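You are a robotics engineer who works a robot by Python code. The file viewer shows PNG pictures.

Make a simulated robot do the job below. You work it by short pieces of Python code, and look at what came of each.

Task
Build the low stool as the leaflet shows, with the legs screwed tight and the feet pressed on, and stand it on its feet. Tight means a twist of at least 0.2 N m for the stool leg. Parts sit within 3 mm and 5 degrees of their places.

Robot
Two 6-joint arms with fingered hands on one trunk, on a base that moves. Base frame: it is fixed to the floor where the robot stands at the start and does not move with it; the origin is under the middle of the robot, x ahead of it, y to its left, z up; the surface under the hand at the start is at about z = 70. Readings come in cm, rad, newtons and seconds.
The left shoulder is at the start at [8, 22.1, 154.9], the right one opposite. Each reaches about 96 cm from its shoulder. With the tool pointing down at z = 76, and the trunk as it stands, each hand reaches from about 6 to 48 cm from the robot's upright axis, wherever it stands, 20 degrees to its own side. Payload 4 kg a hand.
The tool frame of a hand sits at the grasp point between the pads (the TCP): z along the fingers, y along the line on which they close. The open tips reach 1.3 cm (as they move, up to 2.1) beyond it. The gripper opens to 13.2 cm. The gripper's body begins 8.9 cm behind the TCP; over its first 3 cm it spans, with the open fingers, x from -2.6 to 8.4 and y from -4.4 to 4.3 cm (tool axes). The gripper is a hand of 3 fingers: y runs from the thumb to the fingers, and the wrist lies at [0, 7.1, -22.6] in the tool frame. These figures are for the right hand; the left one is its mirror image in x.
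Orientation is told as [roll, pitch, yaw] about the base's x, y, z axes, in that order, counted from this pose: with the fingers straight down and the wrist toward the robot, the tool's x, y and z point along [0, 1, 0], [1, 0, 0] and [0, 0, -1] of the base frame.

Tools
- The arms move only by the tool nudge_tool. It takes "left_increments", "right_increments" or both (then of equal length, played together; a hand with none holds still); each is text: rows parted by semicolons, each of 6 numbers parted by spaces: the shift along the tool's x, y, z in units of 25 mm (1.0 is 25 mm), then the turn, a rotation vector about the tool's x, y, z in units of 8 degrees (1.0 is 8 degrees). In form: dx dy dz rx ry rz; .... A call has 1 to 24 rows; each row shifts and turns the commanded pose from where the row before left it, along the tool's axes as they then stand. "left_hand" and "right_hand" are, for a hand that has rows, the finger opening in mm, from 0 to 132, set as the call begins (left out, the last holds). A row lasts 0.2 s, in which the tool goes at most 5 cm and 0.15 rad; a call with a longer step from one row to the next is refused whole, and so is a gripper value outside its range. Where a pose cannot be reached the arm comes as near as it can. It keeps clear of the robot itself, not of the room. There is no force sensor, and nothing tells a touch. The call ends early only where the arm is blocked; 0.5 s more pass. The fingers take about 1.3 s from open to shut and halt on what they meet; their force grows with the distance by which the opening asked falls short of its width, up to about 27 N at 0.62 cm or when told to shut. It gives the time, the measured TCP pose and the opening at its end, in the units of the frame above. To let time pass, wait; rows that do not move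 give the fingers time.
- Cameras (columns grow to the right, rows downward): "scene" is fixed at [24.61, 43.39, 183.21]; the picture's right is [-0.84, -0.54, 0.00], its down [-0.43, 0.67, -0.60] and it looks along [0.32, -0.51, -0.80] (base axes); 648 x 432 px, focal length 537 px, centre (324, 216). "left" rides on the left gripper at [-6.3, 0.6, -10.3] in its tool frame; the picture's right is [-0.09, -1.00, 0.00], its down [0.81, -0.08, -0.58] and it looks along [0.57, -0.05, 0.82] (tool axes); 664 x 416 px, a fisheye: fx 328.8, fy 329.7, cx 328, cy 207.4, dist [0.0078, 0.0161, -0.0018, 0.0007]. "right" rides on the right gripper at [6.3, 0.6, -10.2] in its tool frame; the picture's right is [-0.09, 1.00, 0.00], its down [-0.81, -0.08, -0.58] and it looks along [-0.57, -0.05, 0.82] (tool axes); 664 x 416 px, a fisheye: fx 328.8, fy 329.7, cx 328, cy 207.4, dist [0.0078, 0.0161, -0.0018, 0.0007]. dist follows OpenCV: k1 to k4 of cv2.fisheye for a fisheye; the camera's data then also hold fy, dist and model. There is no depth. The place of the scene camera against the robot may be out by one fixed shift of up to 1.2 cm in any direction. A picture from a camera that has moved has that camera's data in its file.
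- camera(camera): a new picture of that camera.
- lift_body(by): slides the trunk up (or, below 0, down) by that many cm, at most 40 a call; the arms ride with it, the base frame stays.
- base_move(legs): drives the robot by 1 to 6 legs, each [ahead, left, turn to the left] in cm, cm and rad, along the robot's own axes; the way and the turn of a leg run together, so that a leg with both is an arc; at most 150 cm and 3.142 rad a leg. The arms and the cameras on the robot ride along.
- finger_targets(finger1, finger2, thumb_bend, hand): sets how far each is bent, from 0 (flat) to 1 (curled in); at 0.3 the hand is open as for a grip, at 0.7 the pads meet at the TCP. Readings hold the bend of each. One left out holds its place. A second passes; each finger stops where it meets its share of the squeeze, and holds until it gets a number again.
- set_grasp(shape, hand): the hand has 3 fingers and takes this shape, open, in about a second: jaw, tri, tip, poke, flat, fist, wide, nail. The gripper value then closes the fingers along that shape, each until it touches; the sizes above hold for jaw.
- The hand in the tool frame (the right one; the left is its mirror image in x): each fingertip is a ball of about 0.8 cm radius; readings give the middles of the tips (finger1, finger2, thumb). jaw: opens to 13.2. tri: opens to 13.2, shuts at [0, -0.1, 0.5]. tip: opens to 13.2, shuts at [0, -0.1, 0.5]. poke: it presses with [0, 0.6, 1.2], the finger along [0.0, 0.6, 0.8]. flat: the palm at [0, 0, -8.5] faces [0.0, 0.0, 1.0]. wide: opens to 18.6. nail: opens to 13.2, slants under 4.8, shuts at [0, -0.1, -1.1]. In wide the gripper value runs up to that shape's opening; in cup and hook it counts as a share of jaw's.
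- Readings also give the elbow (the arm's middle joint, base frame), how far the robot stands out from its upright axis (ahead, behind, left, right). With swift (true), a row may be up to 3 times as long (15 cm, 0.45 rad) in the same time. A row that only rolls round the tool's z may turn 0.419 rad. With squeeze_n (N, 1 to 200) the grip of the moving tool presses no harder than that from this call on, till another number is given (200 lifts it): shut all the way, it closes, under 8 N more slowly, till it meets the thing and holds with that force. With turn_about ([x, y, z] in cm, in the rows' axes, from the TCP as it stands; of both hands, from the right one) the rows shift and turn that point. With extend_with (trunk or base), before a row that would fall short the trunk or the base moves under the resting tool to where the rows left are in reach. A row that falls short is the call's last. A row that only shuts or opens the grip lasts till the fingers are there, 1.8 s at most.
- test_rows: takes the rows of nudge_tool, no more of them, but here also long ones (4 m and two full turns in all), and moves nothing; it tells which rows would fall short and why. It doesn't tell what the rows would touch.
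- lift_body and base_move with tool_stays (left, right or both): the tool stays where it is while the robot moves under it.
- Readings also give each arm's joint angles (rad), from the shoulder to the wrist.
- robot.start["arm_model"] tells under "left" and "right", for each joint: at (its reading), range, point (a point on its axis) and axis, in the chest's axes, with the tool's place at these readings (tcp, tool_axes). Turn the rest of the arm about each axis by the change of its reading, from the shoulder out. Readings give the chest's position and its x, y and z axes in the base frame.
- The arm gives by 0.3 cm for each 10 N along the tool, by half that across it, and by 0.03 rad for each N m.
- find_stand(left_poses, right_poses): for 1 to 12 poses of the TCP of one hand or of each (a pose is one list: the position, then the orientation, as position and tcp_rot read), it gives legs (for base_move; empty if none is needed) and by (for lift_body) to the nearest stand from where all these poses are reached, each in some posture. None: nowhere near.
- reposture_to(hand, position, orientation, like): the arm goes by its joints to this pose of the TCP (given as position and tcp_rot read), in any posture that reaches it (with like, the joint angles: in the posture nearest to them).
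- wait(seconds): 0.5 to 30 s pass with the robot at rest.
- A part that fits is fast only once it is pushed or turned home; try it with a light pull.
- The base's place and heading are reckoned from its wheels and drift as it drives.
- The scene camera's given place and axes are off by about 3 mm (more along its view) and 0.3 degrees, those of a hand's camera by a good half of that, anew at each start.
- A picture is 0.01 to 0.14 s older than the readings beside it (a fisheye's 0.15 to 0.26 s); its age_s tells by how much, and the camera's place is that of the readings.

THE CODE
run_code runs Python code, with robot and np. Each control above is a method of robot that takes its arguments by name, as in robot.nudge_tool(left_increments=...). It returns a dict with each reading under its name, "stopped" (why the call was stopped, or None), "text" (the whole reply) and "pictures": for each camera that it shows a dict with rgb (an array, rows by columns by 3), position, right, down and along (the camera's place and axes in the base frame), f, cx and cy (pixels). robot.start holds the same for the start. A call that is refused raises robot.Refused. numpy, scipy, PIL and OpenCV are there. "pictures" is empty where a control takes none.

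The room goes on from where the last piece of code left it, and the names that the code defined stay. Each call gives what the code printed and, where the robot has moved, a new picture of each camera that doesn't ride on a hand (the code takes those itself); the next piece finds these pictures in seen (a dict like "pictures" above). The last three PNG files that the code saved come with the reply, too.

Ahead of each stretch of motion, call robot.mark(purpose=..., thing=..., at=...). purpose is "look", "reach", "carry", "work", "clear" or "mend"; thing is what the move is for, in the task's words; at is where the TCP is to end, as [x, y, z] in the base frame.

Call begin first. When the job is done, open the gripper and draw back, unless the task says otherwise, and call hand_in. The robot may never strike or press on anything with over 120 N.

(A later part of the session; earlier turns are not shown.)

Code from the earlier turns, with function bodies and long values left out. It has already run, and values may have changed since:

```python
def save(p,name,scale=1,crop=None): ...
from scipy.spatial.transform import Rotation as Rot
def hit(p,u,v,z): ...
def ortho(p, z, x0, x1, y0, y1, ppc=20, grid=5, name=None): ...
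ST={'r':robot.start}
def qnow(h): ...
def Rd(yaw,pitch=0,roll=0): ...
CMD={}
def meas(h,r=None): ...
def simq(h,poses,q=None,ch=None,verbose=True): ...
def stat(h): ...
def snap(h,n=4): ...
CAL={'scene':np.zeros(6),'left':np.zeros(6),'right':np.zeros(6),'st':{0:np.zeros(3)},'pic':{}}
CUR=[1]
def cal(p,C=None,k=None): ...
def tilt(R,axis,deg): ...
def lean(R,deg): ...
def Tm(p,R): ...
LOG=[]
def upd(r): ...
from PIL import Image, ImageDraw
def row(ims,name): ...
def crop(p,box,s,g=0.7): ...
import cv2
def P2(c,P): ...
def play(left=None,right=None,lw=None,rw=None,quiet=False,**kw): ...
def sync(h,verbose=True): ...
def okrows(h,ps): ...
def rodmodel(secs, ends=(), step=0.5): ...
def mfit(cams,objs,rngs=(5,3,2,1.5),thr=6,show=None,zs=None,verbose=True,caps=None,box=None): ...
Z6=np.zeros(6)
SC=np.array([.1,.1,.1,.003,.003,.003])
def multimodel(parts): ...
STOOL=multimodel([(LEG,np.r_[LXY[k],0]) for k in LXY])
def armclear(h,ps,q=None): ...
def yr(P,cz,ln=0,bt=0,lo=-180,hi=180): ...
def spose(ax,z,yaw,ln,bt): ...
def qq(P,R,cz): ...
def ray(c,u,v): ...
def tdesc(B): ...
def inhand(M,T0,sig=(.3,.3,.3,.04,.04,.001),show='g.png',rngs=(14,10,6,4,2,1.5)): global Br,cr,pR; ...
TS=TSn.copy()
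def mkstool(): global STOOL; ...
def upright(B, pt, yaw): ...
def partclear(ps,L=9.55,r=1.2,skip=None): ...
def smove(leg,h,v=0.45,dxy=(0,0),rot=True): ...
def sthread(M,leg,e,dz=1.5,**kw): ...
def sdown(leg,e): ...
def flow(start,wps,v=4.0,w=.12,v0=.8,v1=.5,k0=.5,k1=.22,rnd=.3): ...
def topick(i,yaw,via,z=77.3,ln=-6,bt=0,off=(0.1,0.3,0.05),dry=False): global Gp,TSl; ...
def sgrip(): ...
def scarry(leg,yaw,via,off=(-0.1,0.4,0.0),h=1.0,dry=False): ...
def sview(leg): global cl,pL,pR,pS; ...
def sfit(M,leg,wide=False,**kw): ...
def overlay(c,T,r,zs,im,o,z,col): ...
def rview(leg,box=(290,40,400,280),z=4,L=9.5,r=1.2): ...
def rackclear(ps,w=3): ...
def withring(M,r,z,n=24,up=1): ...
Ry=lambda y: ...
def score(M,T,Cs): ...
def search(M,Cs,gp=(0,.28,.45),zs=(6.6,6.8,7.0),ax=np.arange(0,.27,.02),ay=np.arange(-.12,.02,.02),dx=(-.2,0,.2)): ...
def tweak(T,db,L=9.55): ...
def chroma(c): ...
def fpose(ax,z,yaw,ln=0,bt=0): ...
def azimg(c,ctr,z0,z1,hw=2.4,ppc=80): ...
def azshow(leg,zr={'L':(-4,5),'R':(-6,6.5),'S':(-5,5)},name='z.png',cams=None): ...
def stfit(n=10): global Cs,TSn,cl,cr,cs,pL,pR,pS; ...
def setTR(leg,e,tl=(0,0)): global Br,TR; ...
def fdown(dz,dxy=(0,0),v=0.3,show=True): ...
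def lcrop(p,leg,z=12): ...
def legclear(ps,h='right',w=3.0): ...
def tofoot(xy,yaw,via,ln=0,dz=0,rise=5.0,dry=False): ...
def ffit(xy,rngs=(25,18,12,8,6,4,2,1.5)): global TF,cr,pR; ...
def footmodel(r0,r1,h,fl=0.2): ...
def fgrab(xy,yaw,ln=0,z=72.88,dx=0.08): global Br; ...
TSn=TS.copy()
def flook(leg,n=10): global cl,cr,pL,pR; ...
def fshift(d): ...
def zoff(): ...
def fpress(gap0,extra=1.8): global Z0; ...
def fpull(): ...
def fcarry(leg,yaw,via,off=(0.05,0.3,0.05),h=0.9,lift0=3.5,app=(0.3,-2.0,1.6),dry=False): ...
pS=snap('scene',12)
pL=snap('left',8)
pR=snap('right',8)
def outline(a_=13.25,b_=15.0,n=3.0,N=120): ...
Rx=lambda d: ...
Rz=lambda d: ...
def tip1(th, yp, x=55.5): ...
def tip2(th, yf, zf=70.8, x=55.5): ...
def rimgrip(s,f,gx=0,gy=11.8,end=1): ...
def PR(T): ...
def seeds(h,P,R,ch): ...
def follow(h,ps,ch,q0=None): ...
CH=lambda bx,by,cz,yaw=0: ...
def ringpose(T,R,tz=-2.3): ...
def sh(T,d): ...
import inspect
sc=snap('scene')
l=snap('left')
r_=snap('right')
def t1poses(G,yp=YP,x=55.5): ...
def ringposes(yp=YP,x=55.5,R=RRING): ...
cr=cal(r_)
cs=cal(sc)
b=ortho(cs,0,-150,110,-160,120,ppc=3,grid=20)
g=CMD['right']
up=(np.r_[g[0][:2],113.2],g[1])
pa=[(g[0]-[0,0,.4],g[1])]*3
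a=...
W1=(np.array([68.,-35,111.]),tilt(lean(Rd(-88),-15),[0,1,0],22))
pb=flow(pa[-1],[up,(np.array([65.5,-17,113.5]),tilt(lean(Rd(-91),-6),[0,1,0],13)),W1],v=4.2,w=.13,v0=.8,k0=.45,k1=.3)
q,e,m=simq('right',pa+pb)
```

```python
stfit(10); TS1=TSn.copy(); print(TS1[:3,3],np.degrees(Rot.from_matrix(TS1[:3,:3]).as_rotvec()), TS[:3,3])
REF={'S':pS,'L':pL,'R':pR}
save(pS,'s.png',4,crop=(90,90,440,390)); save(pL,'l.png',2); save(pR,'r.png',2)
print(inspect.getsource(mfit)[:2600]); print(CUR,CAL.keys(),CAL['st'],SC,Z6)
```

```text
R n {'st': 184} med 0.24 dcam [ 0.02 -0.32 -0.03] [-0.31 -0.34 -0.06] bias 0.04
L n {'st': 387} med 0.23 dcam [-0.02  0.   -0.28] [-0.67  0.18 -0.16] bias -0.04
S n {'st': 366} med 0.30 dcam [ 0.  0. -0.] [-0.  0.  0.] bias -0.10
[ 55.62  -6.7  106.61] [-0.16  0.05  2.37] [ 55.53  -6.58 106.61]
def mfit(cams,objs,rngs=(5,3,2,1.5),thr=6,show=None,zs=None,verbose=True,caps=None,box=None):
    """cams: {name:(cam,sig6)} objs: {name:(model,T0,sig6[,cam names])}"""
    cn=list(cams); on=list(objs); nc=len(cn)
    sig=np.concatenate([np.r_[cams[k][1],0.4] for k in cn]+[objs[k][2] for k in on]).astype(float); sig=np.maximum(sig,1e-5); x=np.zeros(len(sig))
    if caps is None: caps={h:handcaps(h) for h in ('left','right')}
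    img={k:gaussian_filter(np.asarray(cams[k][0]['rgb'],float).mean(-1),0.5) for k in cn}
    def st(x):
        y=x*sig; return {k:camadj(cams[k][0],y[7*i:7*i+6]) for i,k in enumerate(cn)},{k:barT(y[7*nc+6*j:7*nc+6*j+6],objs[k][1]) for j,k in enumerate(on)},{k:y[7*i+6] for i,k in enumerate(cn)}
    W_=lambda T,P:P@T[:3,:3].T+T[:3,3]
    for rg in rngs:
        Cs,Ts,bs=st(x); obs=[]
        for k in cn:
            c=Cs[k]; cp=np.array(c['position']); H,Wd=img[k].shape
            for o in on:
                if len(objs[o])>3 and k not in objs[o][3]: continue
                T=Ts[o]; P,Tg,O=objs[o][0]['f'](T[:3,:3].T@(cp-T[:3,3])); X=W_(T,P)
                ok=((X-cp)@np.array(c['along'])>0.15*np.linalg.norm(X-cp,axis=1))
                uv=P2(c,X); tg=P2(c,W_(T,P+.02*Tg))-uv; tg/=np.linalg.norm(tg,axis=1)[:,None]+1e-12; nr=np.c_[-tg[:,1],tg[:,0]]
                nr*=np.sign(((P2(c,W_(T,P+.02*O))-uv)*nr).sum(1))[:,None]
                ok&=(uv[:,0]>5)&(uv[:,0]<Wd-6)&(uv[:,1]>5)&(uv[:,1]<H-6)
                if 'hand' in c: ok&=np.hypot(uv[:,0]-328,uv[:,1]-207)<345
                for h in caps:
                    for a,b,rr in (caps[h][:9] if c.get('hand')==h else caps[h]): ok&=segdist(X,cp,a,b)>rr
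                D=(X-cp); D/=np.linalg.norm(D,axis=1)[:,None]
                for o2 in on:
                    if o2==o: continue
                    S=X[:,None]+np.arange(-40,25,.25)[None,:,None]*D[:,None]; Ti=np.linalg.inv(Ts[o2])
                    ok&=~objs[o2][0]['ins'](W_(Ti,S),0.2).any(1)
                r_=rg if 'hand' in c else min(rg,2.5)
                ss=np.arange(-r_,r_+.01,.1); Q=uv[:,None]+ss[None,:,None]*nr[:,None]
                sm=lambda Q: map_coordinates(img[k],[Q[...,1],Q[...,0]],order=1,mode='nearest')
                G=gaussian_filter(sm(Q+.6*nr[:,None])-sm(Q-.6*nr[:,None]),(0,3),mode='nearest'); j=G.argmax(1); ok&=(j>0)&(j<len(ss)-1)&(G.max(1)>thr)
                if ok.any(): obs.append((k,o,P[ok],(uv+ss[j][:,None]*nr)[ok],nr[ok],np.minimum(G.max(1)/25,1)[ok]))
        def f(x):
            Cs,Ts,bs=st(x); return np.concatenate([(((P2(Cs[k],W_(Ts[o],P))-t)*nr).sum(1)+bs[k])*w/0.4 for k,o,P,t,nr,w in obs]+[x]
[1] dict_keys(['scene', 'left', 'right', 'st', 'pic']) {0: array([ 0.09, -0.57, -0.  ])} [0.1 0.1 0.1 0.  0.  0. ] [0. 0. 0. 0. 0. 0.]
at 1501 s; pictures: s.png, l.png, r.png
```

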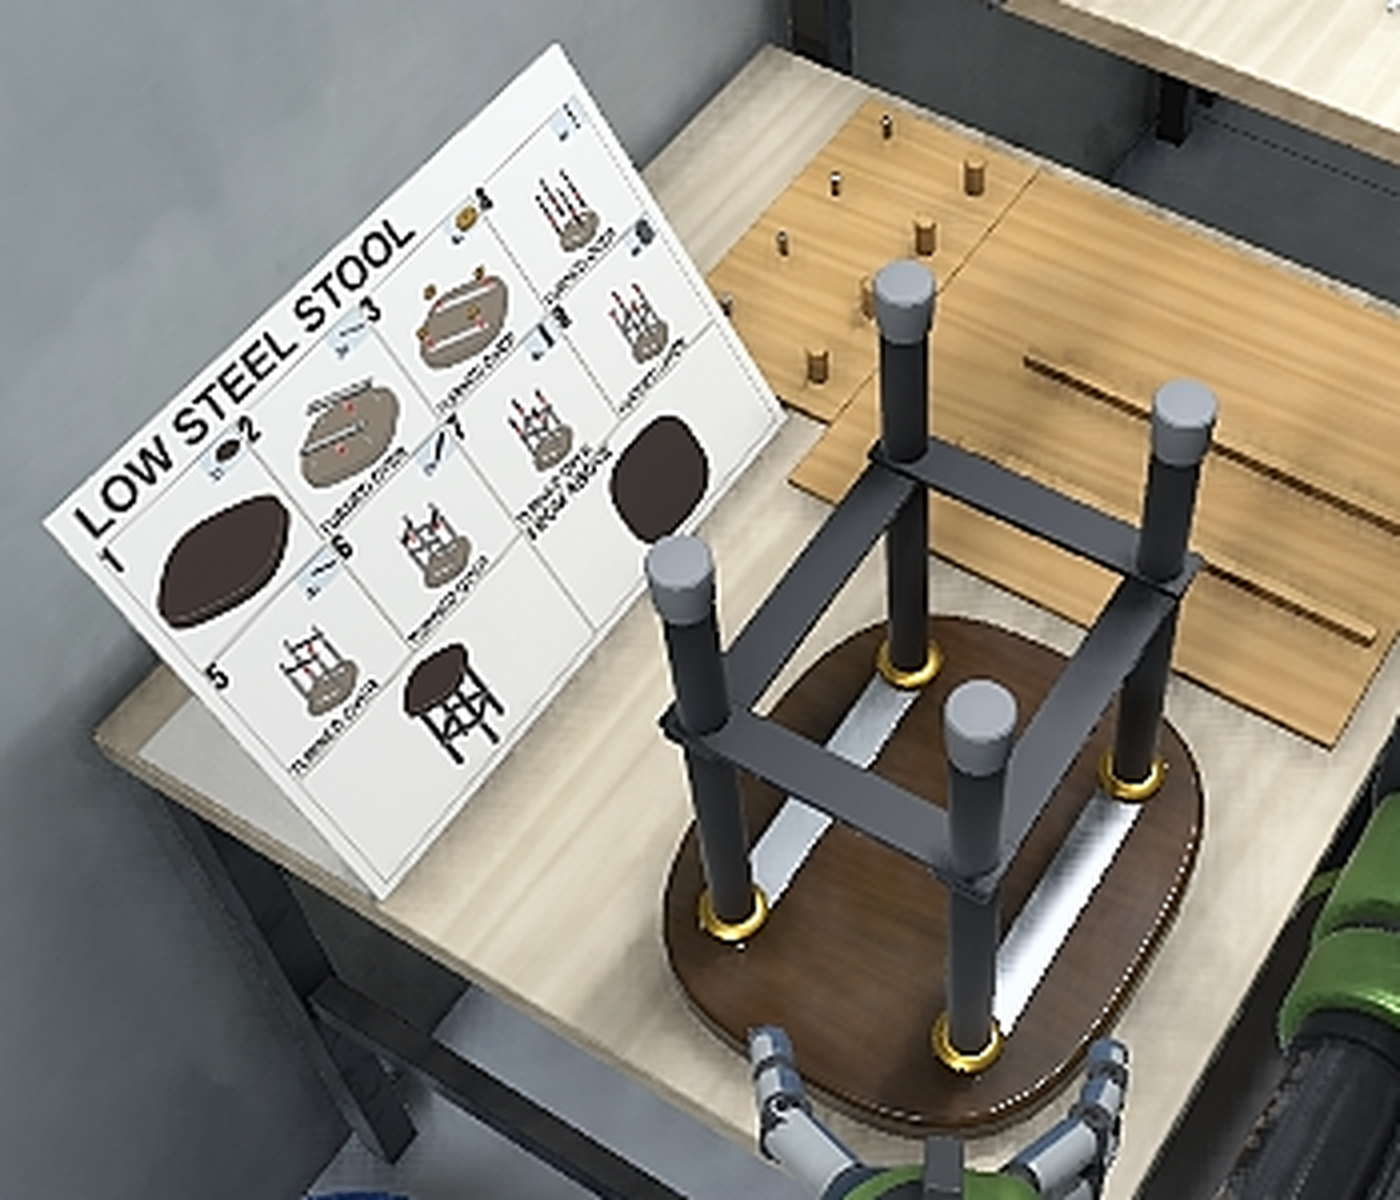

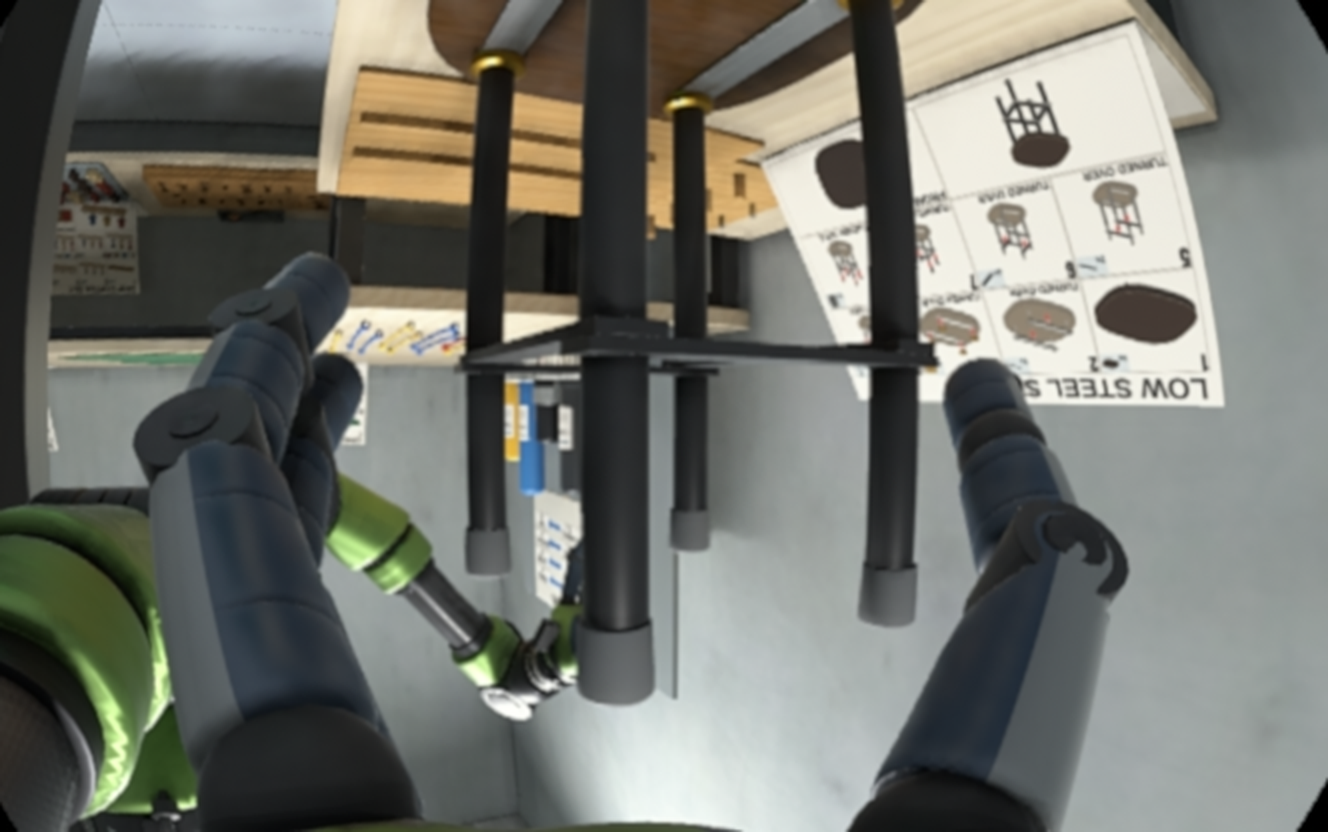

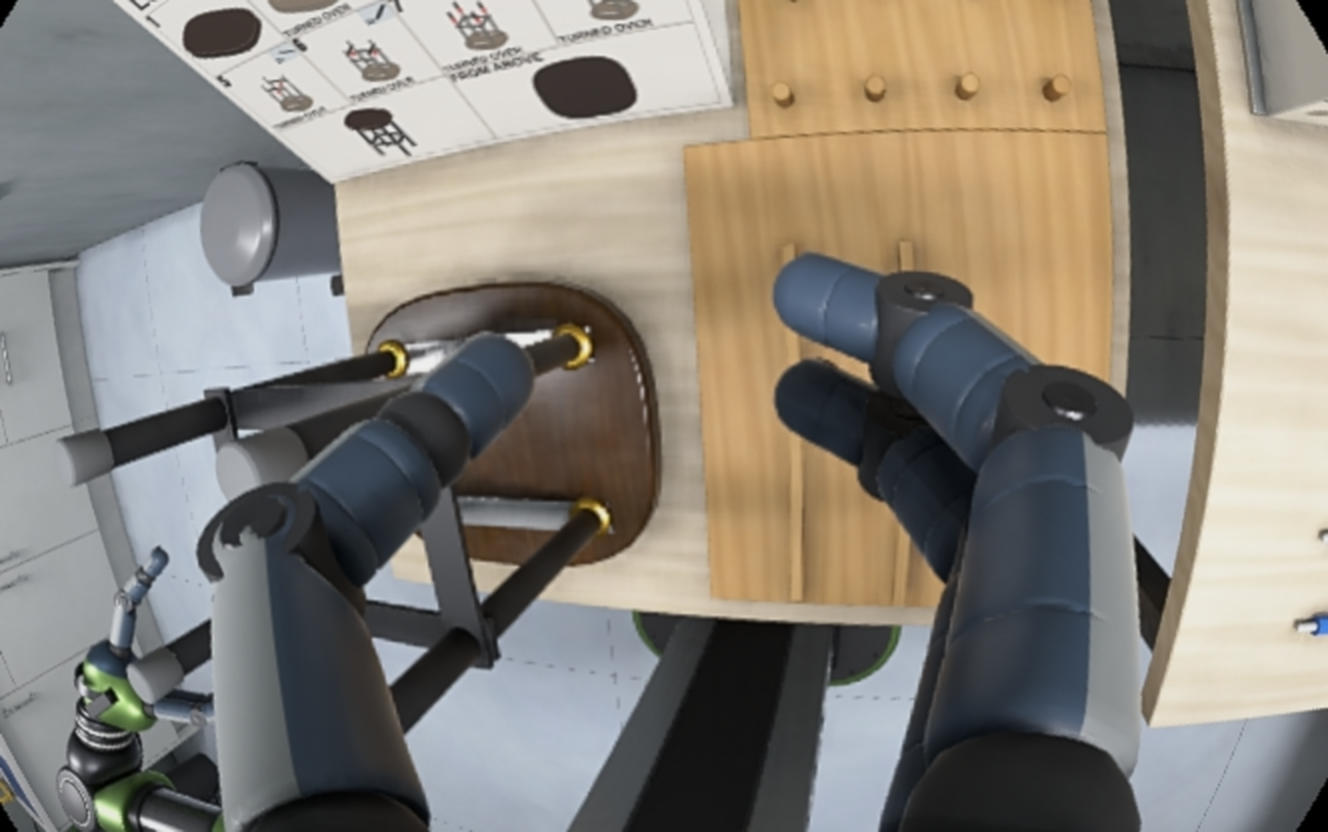

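```python
robot.mark(purpose='reach',thing='stool',at=[46.5,-32,102])
r=upd(robot.base_move(legs=[[-21.5,2.7,0.0]])); print(r['text'].split('\n')[0], r['robot x, y, heading'], r['chest position'])
if not r.get('stopped'):
    r=upd(robot.lift_body(by=-9.2))
for h in ('left','right'): sync(h); stat(h)
print(r['robot x, y, heading'],r['chest axes'],qnow('left'),qnow('right'))
```

```text
clock: 1502.5 [-1.8, -21.69, 0.001] [-1.36, -21.83, 142.24]
left sync shift [-21.77   2.46  -9.11] [ 0.02 -0.02  0.01]
left t=1504.1 [21.44 15.24 86.67] [  56.09    4.47 -151.83] w 12.46 | meas-cmd [-0.02  0.09  0.13] [0.17 0.18 0.08] chest [-1.81, -21.9, 133.11]
right sync shift [-21.82   2.71  -8.93] [-0.14 -0.2  -0.12]
right t=1504.1 [ 46.13 -32.4  102.17] [ 22.29  14.78 -88.12] w 4.67 | meas-cmd [-0.05 -0.11  0.1 ] [-0.07 -0.08 -0.07] chest [-1.81, -21.9, 133.11]
[-1.85, -21.68, 0.001] [[1.0, -0.0005, -0.0014], [0.0005, 1.0, -0.0003], [0.0014, 0.0003, 1.0]] [ 1.59 -0.28  2.04  1.23 -1.91  2.75] [ 0.03  0.1   2.36  1.01 -1.83  2.03]
at 1504 s; pictures: scene
```

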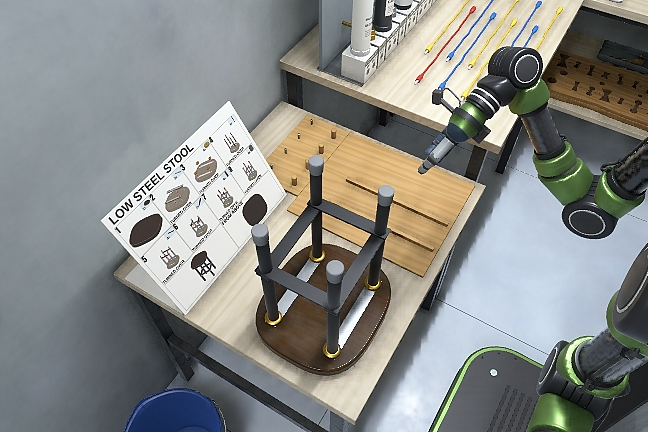

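```python
pR=snap('right',10); cr=cal(pR); pL=snap('left',10); cl=cal(pL); pS=snap('scene',10); cs=cal(pS)
Cs,Ts,sd=mfit({'R':(cr,SC*1.0),'L':(cl,SC*1.5)},{'st':(STOOL,TS1,[1,1,.2,.002,.002,.02])},rngs=(8,5,3,2,1.5),show='o.png')
T_=Ts['st']; print(T_[:3,3]-TS1[:3,3],np.degrees(Rot.from_matrix(T_[:3,:3]@TS1[:3,:3].T).as_rotvec()),sd)
save(pL,'l.png',2); save(pR,'r.png',2)
```

```text
R n {'st': 168} med 0.25 dcam [-0.01  0.    0.  ] [-0.02  0.12  0.07] bias 0.02
L n {'st': 353} med 0.11 dcam [-0.   -0.    0.02] [-0.58  0.09  0.08] bias -0.20
[-0.01 -0.34 -0.  ] [ 0.13  0.02 -0.42] {'st': array([0.09, 0.12, 0.2 , 0.  , 0.  , 0.  ])}
at 1504 s; pictures: o.png, l.png, r.png
```

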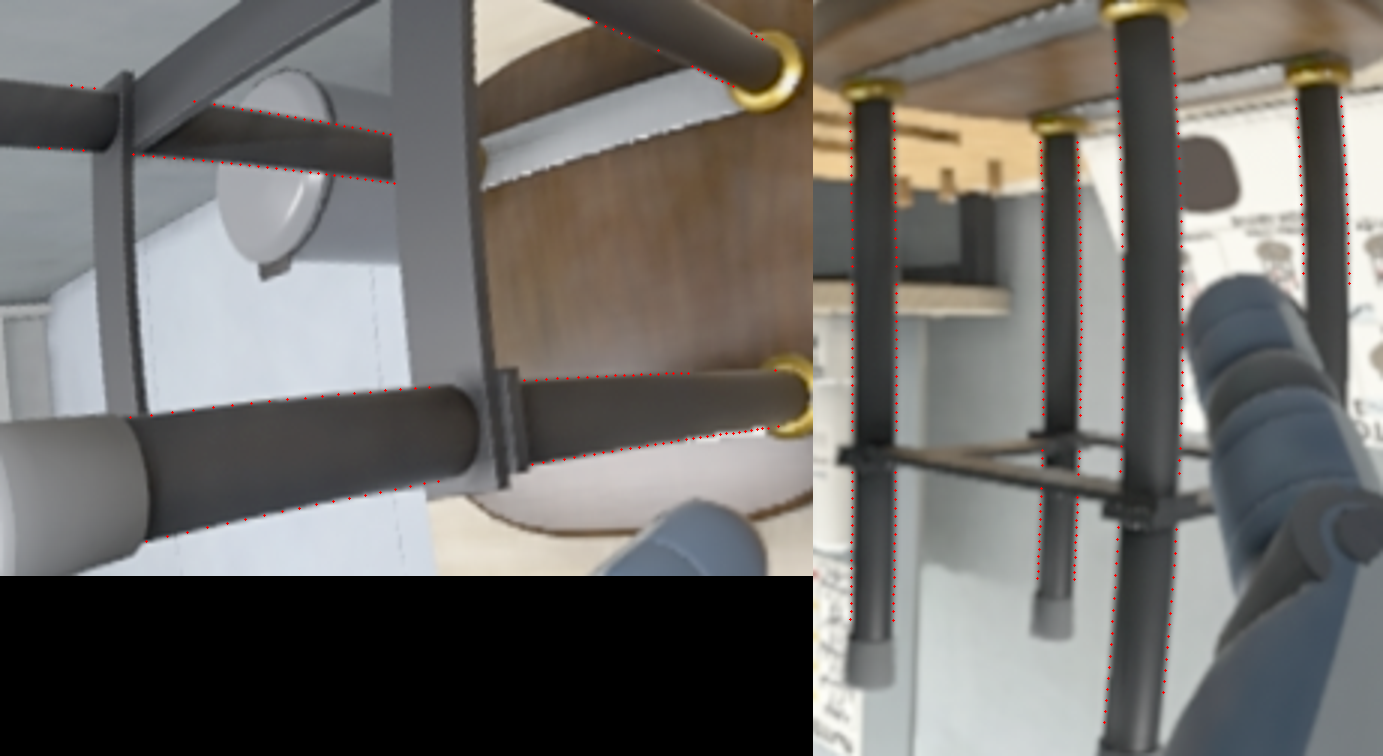

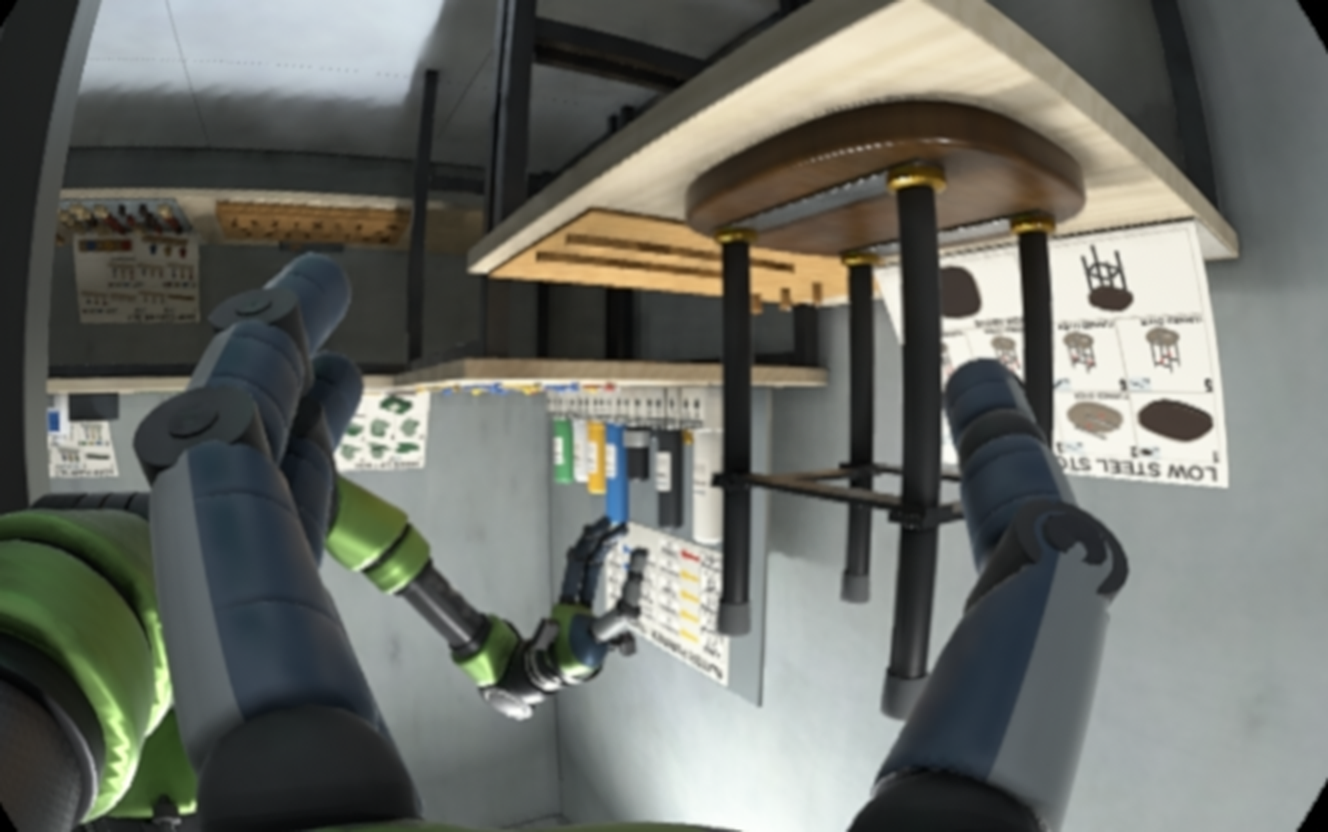

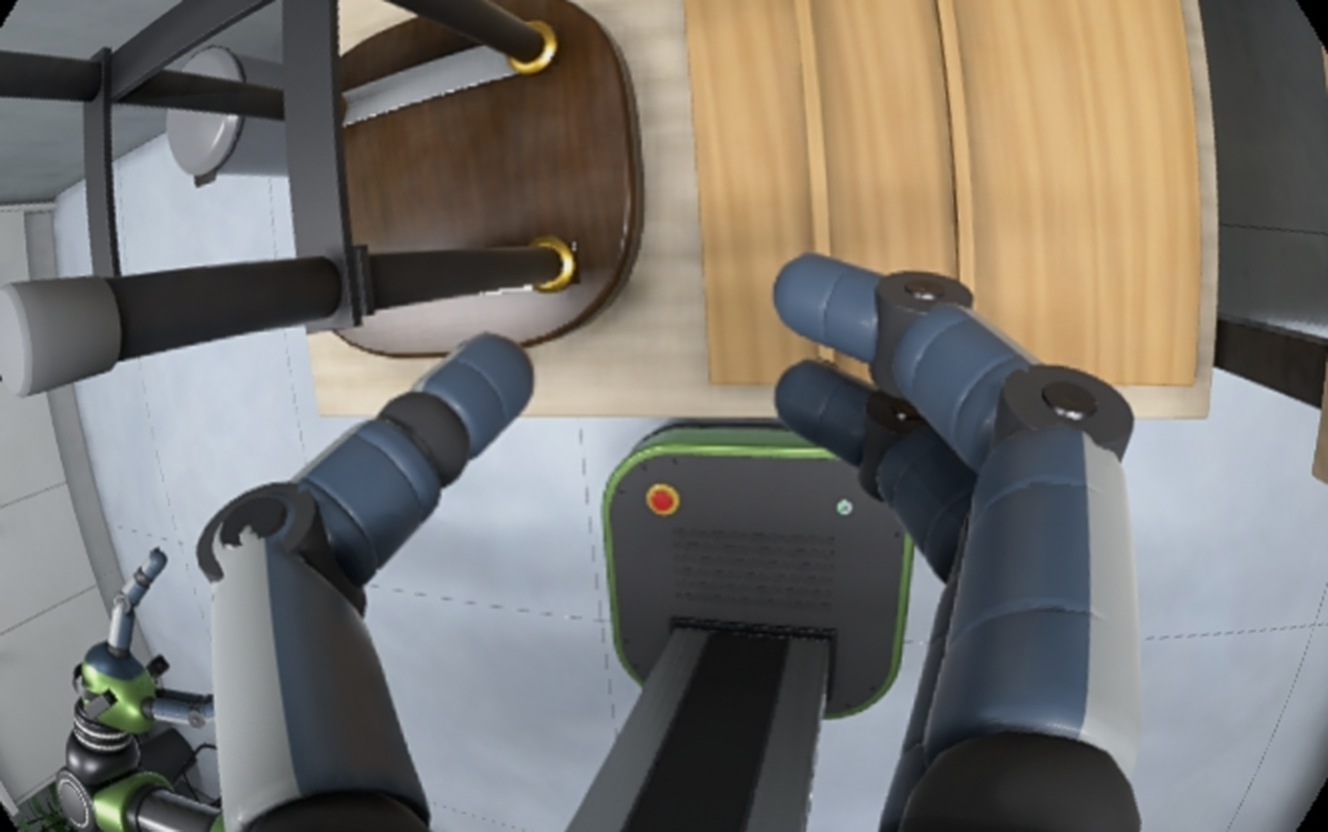

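```python
DZ=Rz(-0.35); DT=np.array([0,-0.3,0]); O_=TS1[:3,3]*[1,1,0]
def cal2(p):
    q=cal(p)
    if 'hand' in p: return q
    q['position']=DZ@(q['position']-O_)+O_+DT
    for k in ('right','down','along'): q[k]=DZ@q[k]
    return q
print(DZ)
```

```text
[[ 1.    0.01  0.  ]
 [-0.01  1.   -0.  ]
 [-0.    0.    1.  ]]
at 1504 s; pictures: none, as the robot has not moved
```

```python
def seatmodel(a=13.25,b=15.1,n=3.,rho=.5,t=3.,N=140):
    th=np.linspace(0,2*np.pi,N,endpoint=False)+.01; u=np.c_[np.cos(th),np.sin(th)]; rr=(np.abs(u[:,0]/a)**n+np.abs(u[:,1]/b)**n)**(-1/n); Q=u*rr[:,None]
    nn=np.c_[np.sign(Q[:,0])*np.abs(Q[:,0])**(n-1)/a**n,np.sign(Q[:,1])*np.abs(Q[:,1])**(n-1)/b**n]; nn/=np.linalg.norm(nn,axis=1)[:,None]; Qi=Q-rho*nn
    def f(c):
        d=c-np.c_[Q,np.full(N,t/2)]; ph=np.arctan(-(nn*d[:,:2]).sum(1)/d[:,2]); O=np.c_[nn*np.cos(ph)[:,None],np.sin(ph)]
        P=np.c_[Qi,np.where(ph>0,t-rho,rho)]+rho*O; ok=np.abs(ph)>.12
        return P[ok],np.c_[-nn[:,1],nn[:,0],np.zeros(N)][ok],O[ok]
    def ins(X,m): return (np.abs(X[...,0]/(a+m))**n+np.abs(X[...,1]/(b+m))**n<1)&(X[...,2]>-m)&(X[...,2]<t+m)
    return dict(f=f,ins=ins,Q=Q)
LEGXY=np.array([[-7.5,-9.5],[7.5,-9.5],[-7.5,9.5],[7.5,9.5]])
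def boxmodel(lo,hi):
    lo=np.array(lo);hi=np.array(hi)
    return dict(f=lambda c:(np.zeros((0,3)),)*3,ins=lambda X,m:((X>lo-m)&(X<hi+m)).all(-1))
def fullmodel(**k):
    ft=rodmodel([(1.2,24.9,34.3),(1.2,5.1,23.4)],step=.7); ft['ins']=rodmodel([(1.2,3,34.4),(1.5,34.3,37.7),(2,3,4.6)])['ins']
    return multimodel([(seatmodel(**k),np.zeros(3))]+[(ft,np.r_[d,0]) for d in LEGXY]+[(boxmodel((x-1.5,-11,23.6),(x+1.5,11,24.2)),np.zeros(3)) for x in(-7.5,7.5)]+[(boxmodel((-9,y-1.5,24.2),(9,y+1.5,24.8)),np.zeros(3)) for y in(-9.5,9.5)])
FULL=fullmodel()
def wire(T):
    L=[np.c_[outline(13.25,15.1),np.full(120,z)] for z in (0,3)]; L=[np.r_[l_,l_[:1]] for l_ in L]
    t_=np.linspace(0,2*np.pi,25)
    for d in LEGXY:
        L.append(np.c_[np.tile(d,(20,1)),np.linspace(3,37.7,20)])
        for z,r0 in ((34.35,1.35),(37.6,1.45)): L.append(np.c_[d[0]+r0*np.cos(t_),d[1]+r0*np.sin(t_),np.full(25,z)])
    for y in(-9.5,9.5):
        for e in(-1.5,1.5): L.append(np.c_[np.linspace(-9,9,10),np.full(10,y+e),np.full(10,24.8)])
    return [l_@T[:3,:3].T+T[:3,3] for l_ in L]
def seg(a,b,n=30): return np.array(a,float)+np.linspace(0,1,n)[:,None]*(np.array(b,float)-a)
def over(c,lines,box=None,s=2,g=.8):
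    box=box or (0,0,c['rgb'].shape[1],c['rgb'].shape[0]); im=np.array(crop(c,box,s,g))
    for l_ in lines:
        ok=(l_-c['position'])@c['along']>1; uv=(P2(c,l_)-box[:2]+.5)*s
        for i in range(len(uv)-1):
            if ok[i] and ok[i+1]: cv2.line(im,tuple(int(v) for v in uv[i]),tuple(int(v) for v in uv[i+1]),(255,0,0),1)
    return Image.fromarray(im)
def grab(n=8):
    global pR,pL,pS,cr,cl,cs
    pR=snap('right',n); cr=cal2(pR); pL=snap('left',n); cl=cal2(pL); pS=snap('scene',n); cs=cal2(pS)
def sfit(T0,sig=(.5,.5,.1,.002,.002,.02),use='RLS',rngs=(6,4,2.5,1.5),M=None,**k):
    global Cs
    cams={k_:v for k_,v in {'R':(cr,SC*1.5),'L':(cl,SC*1.5),'S':(cs,Z6)}.items() if k_ in use}
    Cs,Ts,sd=mfit(cams,{'st':(M or FULL,T0,list(sig))},rngs=rngs,**k); T=Ts['st']
    print('stool',T[:3,3],'rot xyz',Rot.from_matrix(T[:3,:3]).as_euler('xyz',degrees=True),'sd',sd['st'][:3],np.degrees(sd['st'][3:])); return T
cs=cal2(pS)
TA=Tm([55.6,-7.0,70],Rz(2.0))
for rho in (.2,.5,.9):
    T_=sfit(TA,M=fullmodel(rho=rho))
TA=sfit(TA,show='o.png')
EDG=[seg((37.3,12.0,70),(100,12.0,70)),seg((37.3,12,70),(37.3,-61.8,70)),seg((40,-26,70.8),(78,-26,70.8))]
row([over(cs,wire(TA)+EDG,(90,90,500,432),3)],'s.png'); row([over(cl,wire(TA)+EDG)],'l.png')
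```

```text
R n {'st': 96} med 0.16 dcam [-0.1   0.1   0.13] [-0.02 -0.6  -0.2 ] bias -0.07
L n {'st': 331} med 0.18 dcam [-0.21  0.34 -0.14] [-0.22  0.34  0.14] bias -0.21
S n {'st': 200} med 0.28 dcam [-0. -0.  0.] [ 0. -0.  0.] bias 0.25
stool [55.42 -6.74 70.34] rot xyz [0.15 0.04 2.26] sd [0.03 0.06 0.13] [0.12 0.07 0.08]
R n {'st': 99} med 0.16 dcam [-0.44  0.11  0.37] [ 0.04 -0.43 -0.08] bias -0.11
L n {'st': 325} med 0.18 dcam [-0.21  0.7  -0.08] [0.14 0.4  0.18] bias -0.14
S n {'st': 191} med 0.38 dcam [-0. -0.  0.] [ 0.  0. -0.] bias 0.32
stool [55.41 -6.64 70.39] rot xyz [ 0.25 -0.05  2.35] sd [0.04 0.07 0.16] [0.14 0.08 0.08]
R n {'st': 110} med 0.27 dcam [-1.68  0.19  0.16] [-0.14  0.77  0.68] bias -0.17
L n {'st': 300} med 0.27 dcam [-0.32  1.56  0.02] [0.84 0.54 0.05] bias -0.11
S n {'st': 166} med 0.45 dcam [-0. -0.  0.] [ 0. -0.  0.] bias 0.35
stool [55.39 -6.6  70.52] rot xyz [ 0.38 -0.01  2.49] sd [0.05 0.08 0.19] [0.18 0.09 0.1 ]
R n {'st': 99} med 0.16 dcam [-0.44  0.11  0.37] [ 0.04 -0.43 -0.08] bias -0.11
L n {'st': 325} med 0.18 dcam [-0.21  0.7  -0.08] [0.14 0.4  0.18] bias -0.14
S n {'st': 191} med 0.38 dcam [-0. -0.  0.] [ 0.  0. -0.] bias 0.32
stool [55.41 -6.64 70.39] rot xyz [ 0.25 -0.05  2.35] sd [0.04 0.07 0.16] [0.14 0.08 0.08]
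at 1504 s; pictures: o.png, s.png, l.png
```

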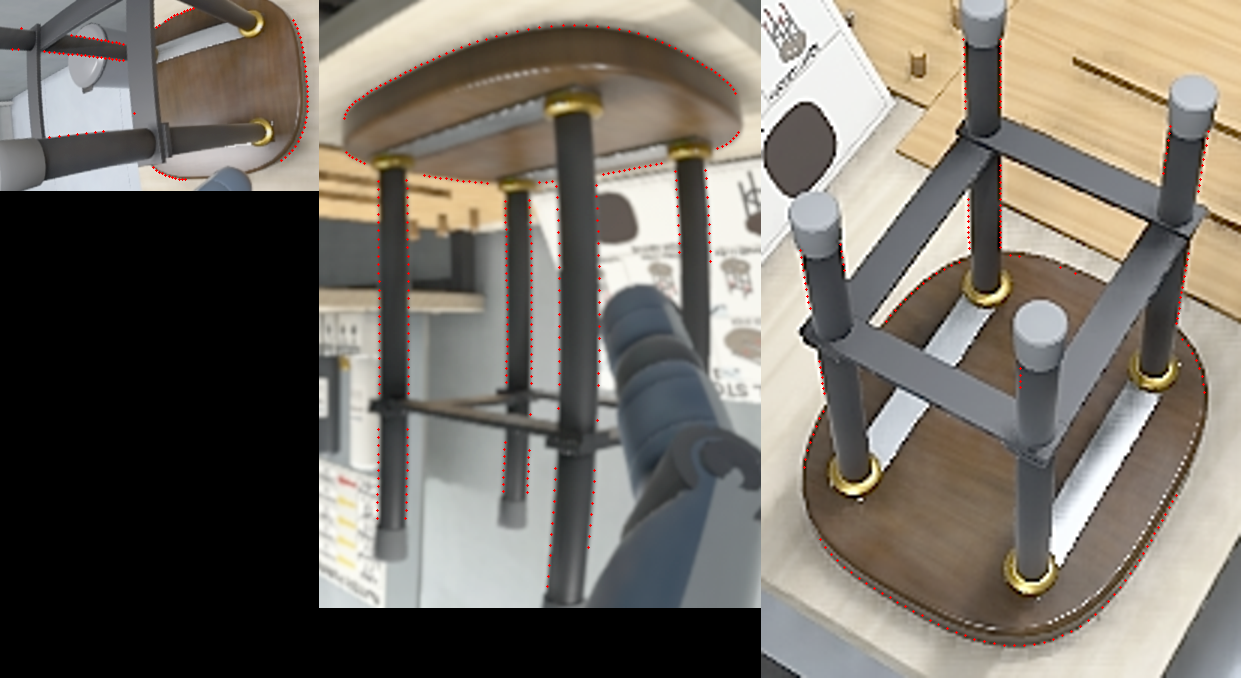

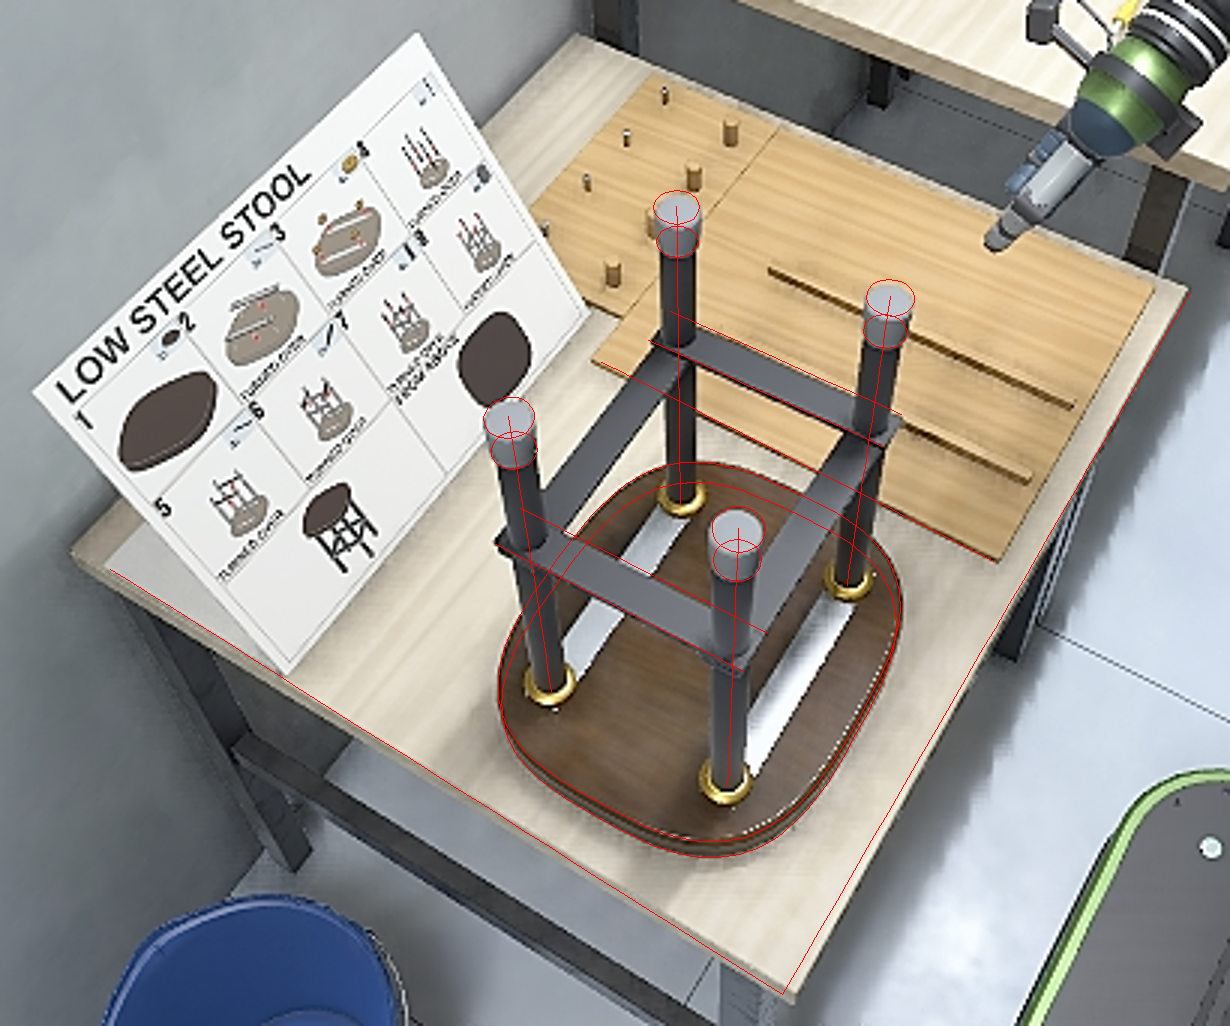

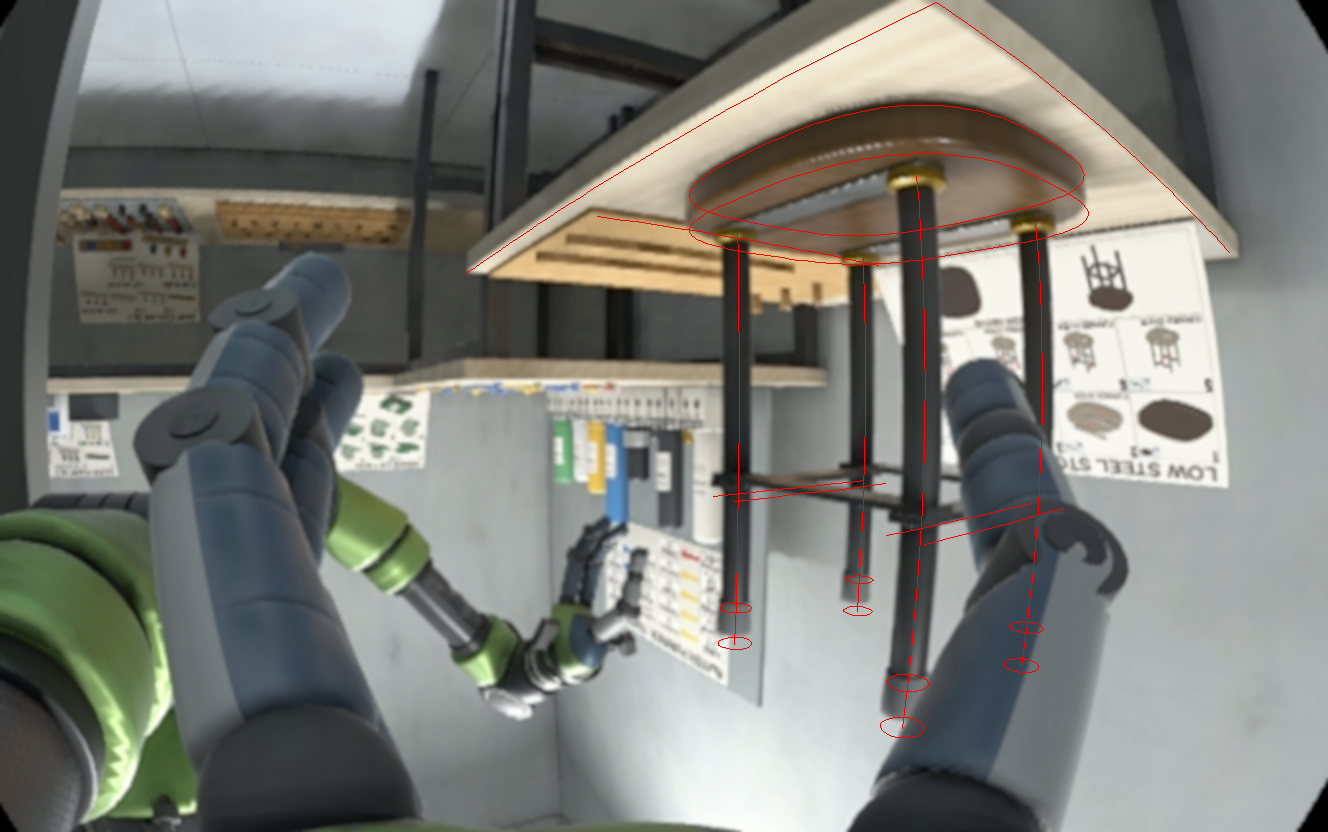

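```python
LEGS=multimodel([(rodmodel([(1.2,24.9,34.3),(1.2,5.1,23.4)],step=.7),np.r_[d,0]) for d in LEGXY])
TA=sfit(Tm([55.6,-7.0,70],Rz(2.0)),sig=(.5,.5,.001,.0005,.0005,.02),M=LEGS)
row([over(Cs['L'],wire(TA)+EDG,(325,30,565,150),6)],'l.png'); row([over(Cs['R'],wire(TA)+EDG,(140,0,380,200),5)],'r.png'); row([over(Cs['S'],wire(TA)+EDG,(240,220,410,390),6)],'s.png')
```

```text
R n {'st': 122} med 0.26 dcam [-0.02 -0.05 -0.  ] [-0.04  0.16 -0.01] bias 0.03
L n {'st': 258} med 0.11 dcam [-0.06 -0.    0.04] [-0.45  0.17  0.06] bias -0.21
S n {'st': 263} med 0.24 dcam [ 0.  0. -0.] [-0. -0.  0.] bias -0.10
stool [55.57 -7.04 70.  ] rot xyz [-0.01  0.07  2.03] sd [0.03 0.04 0.  ] [0.03 0.05 0.04]
at 1504 s; pictures: l.png, r.png, s.png
```

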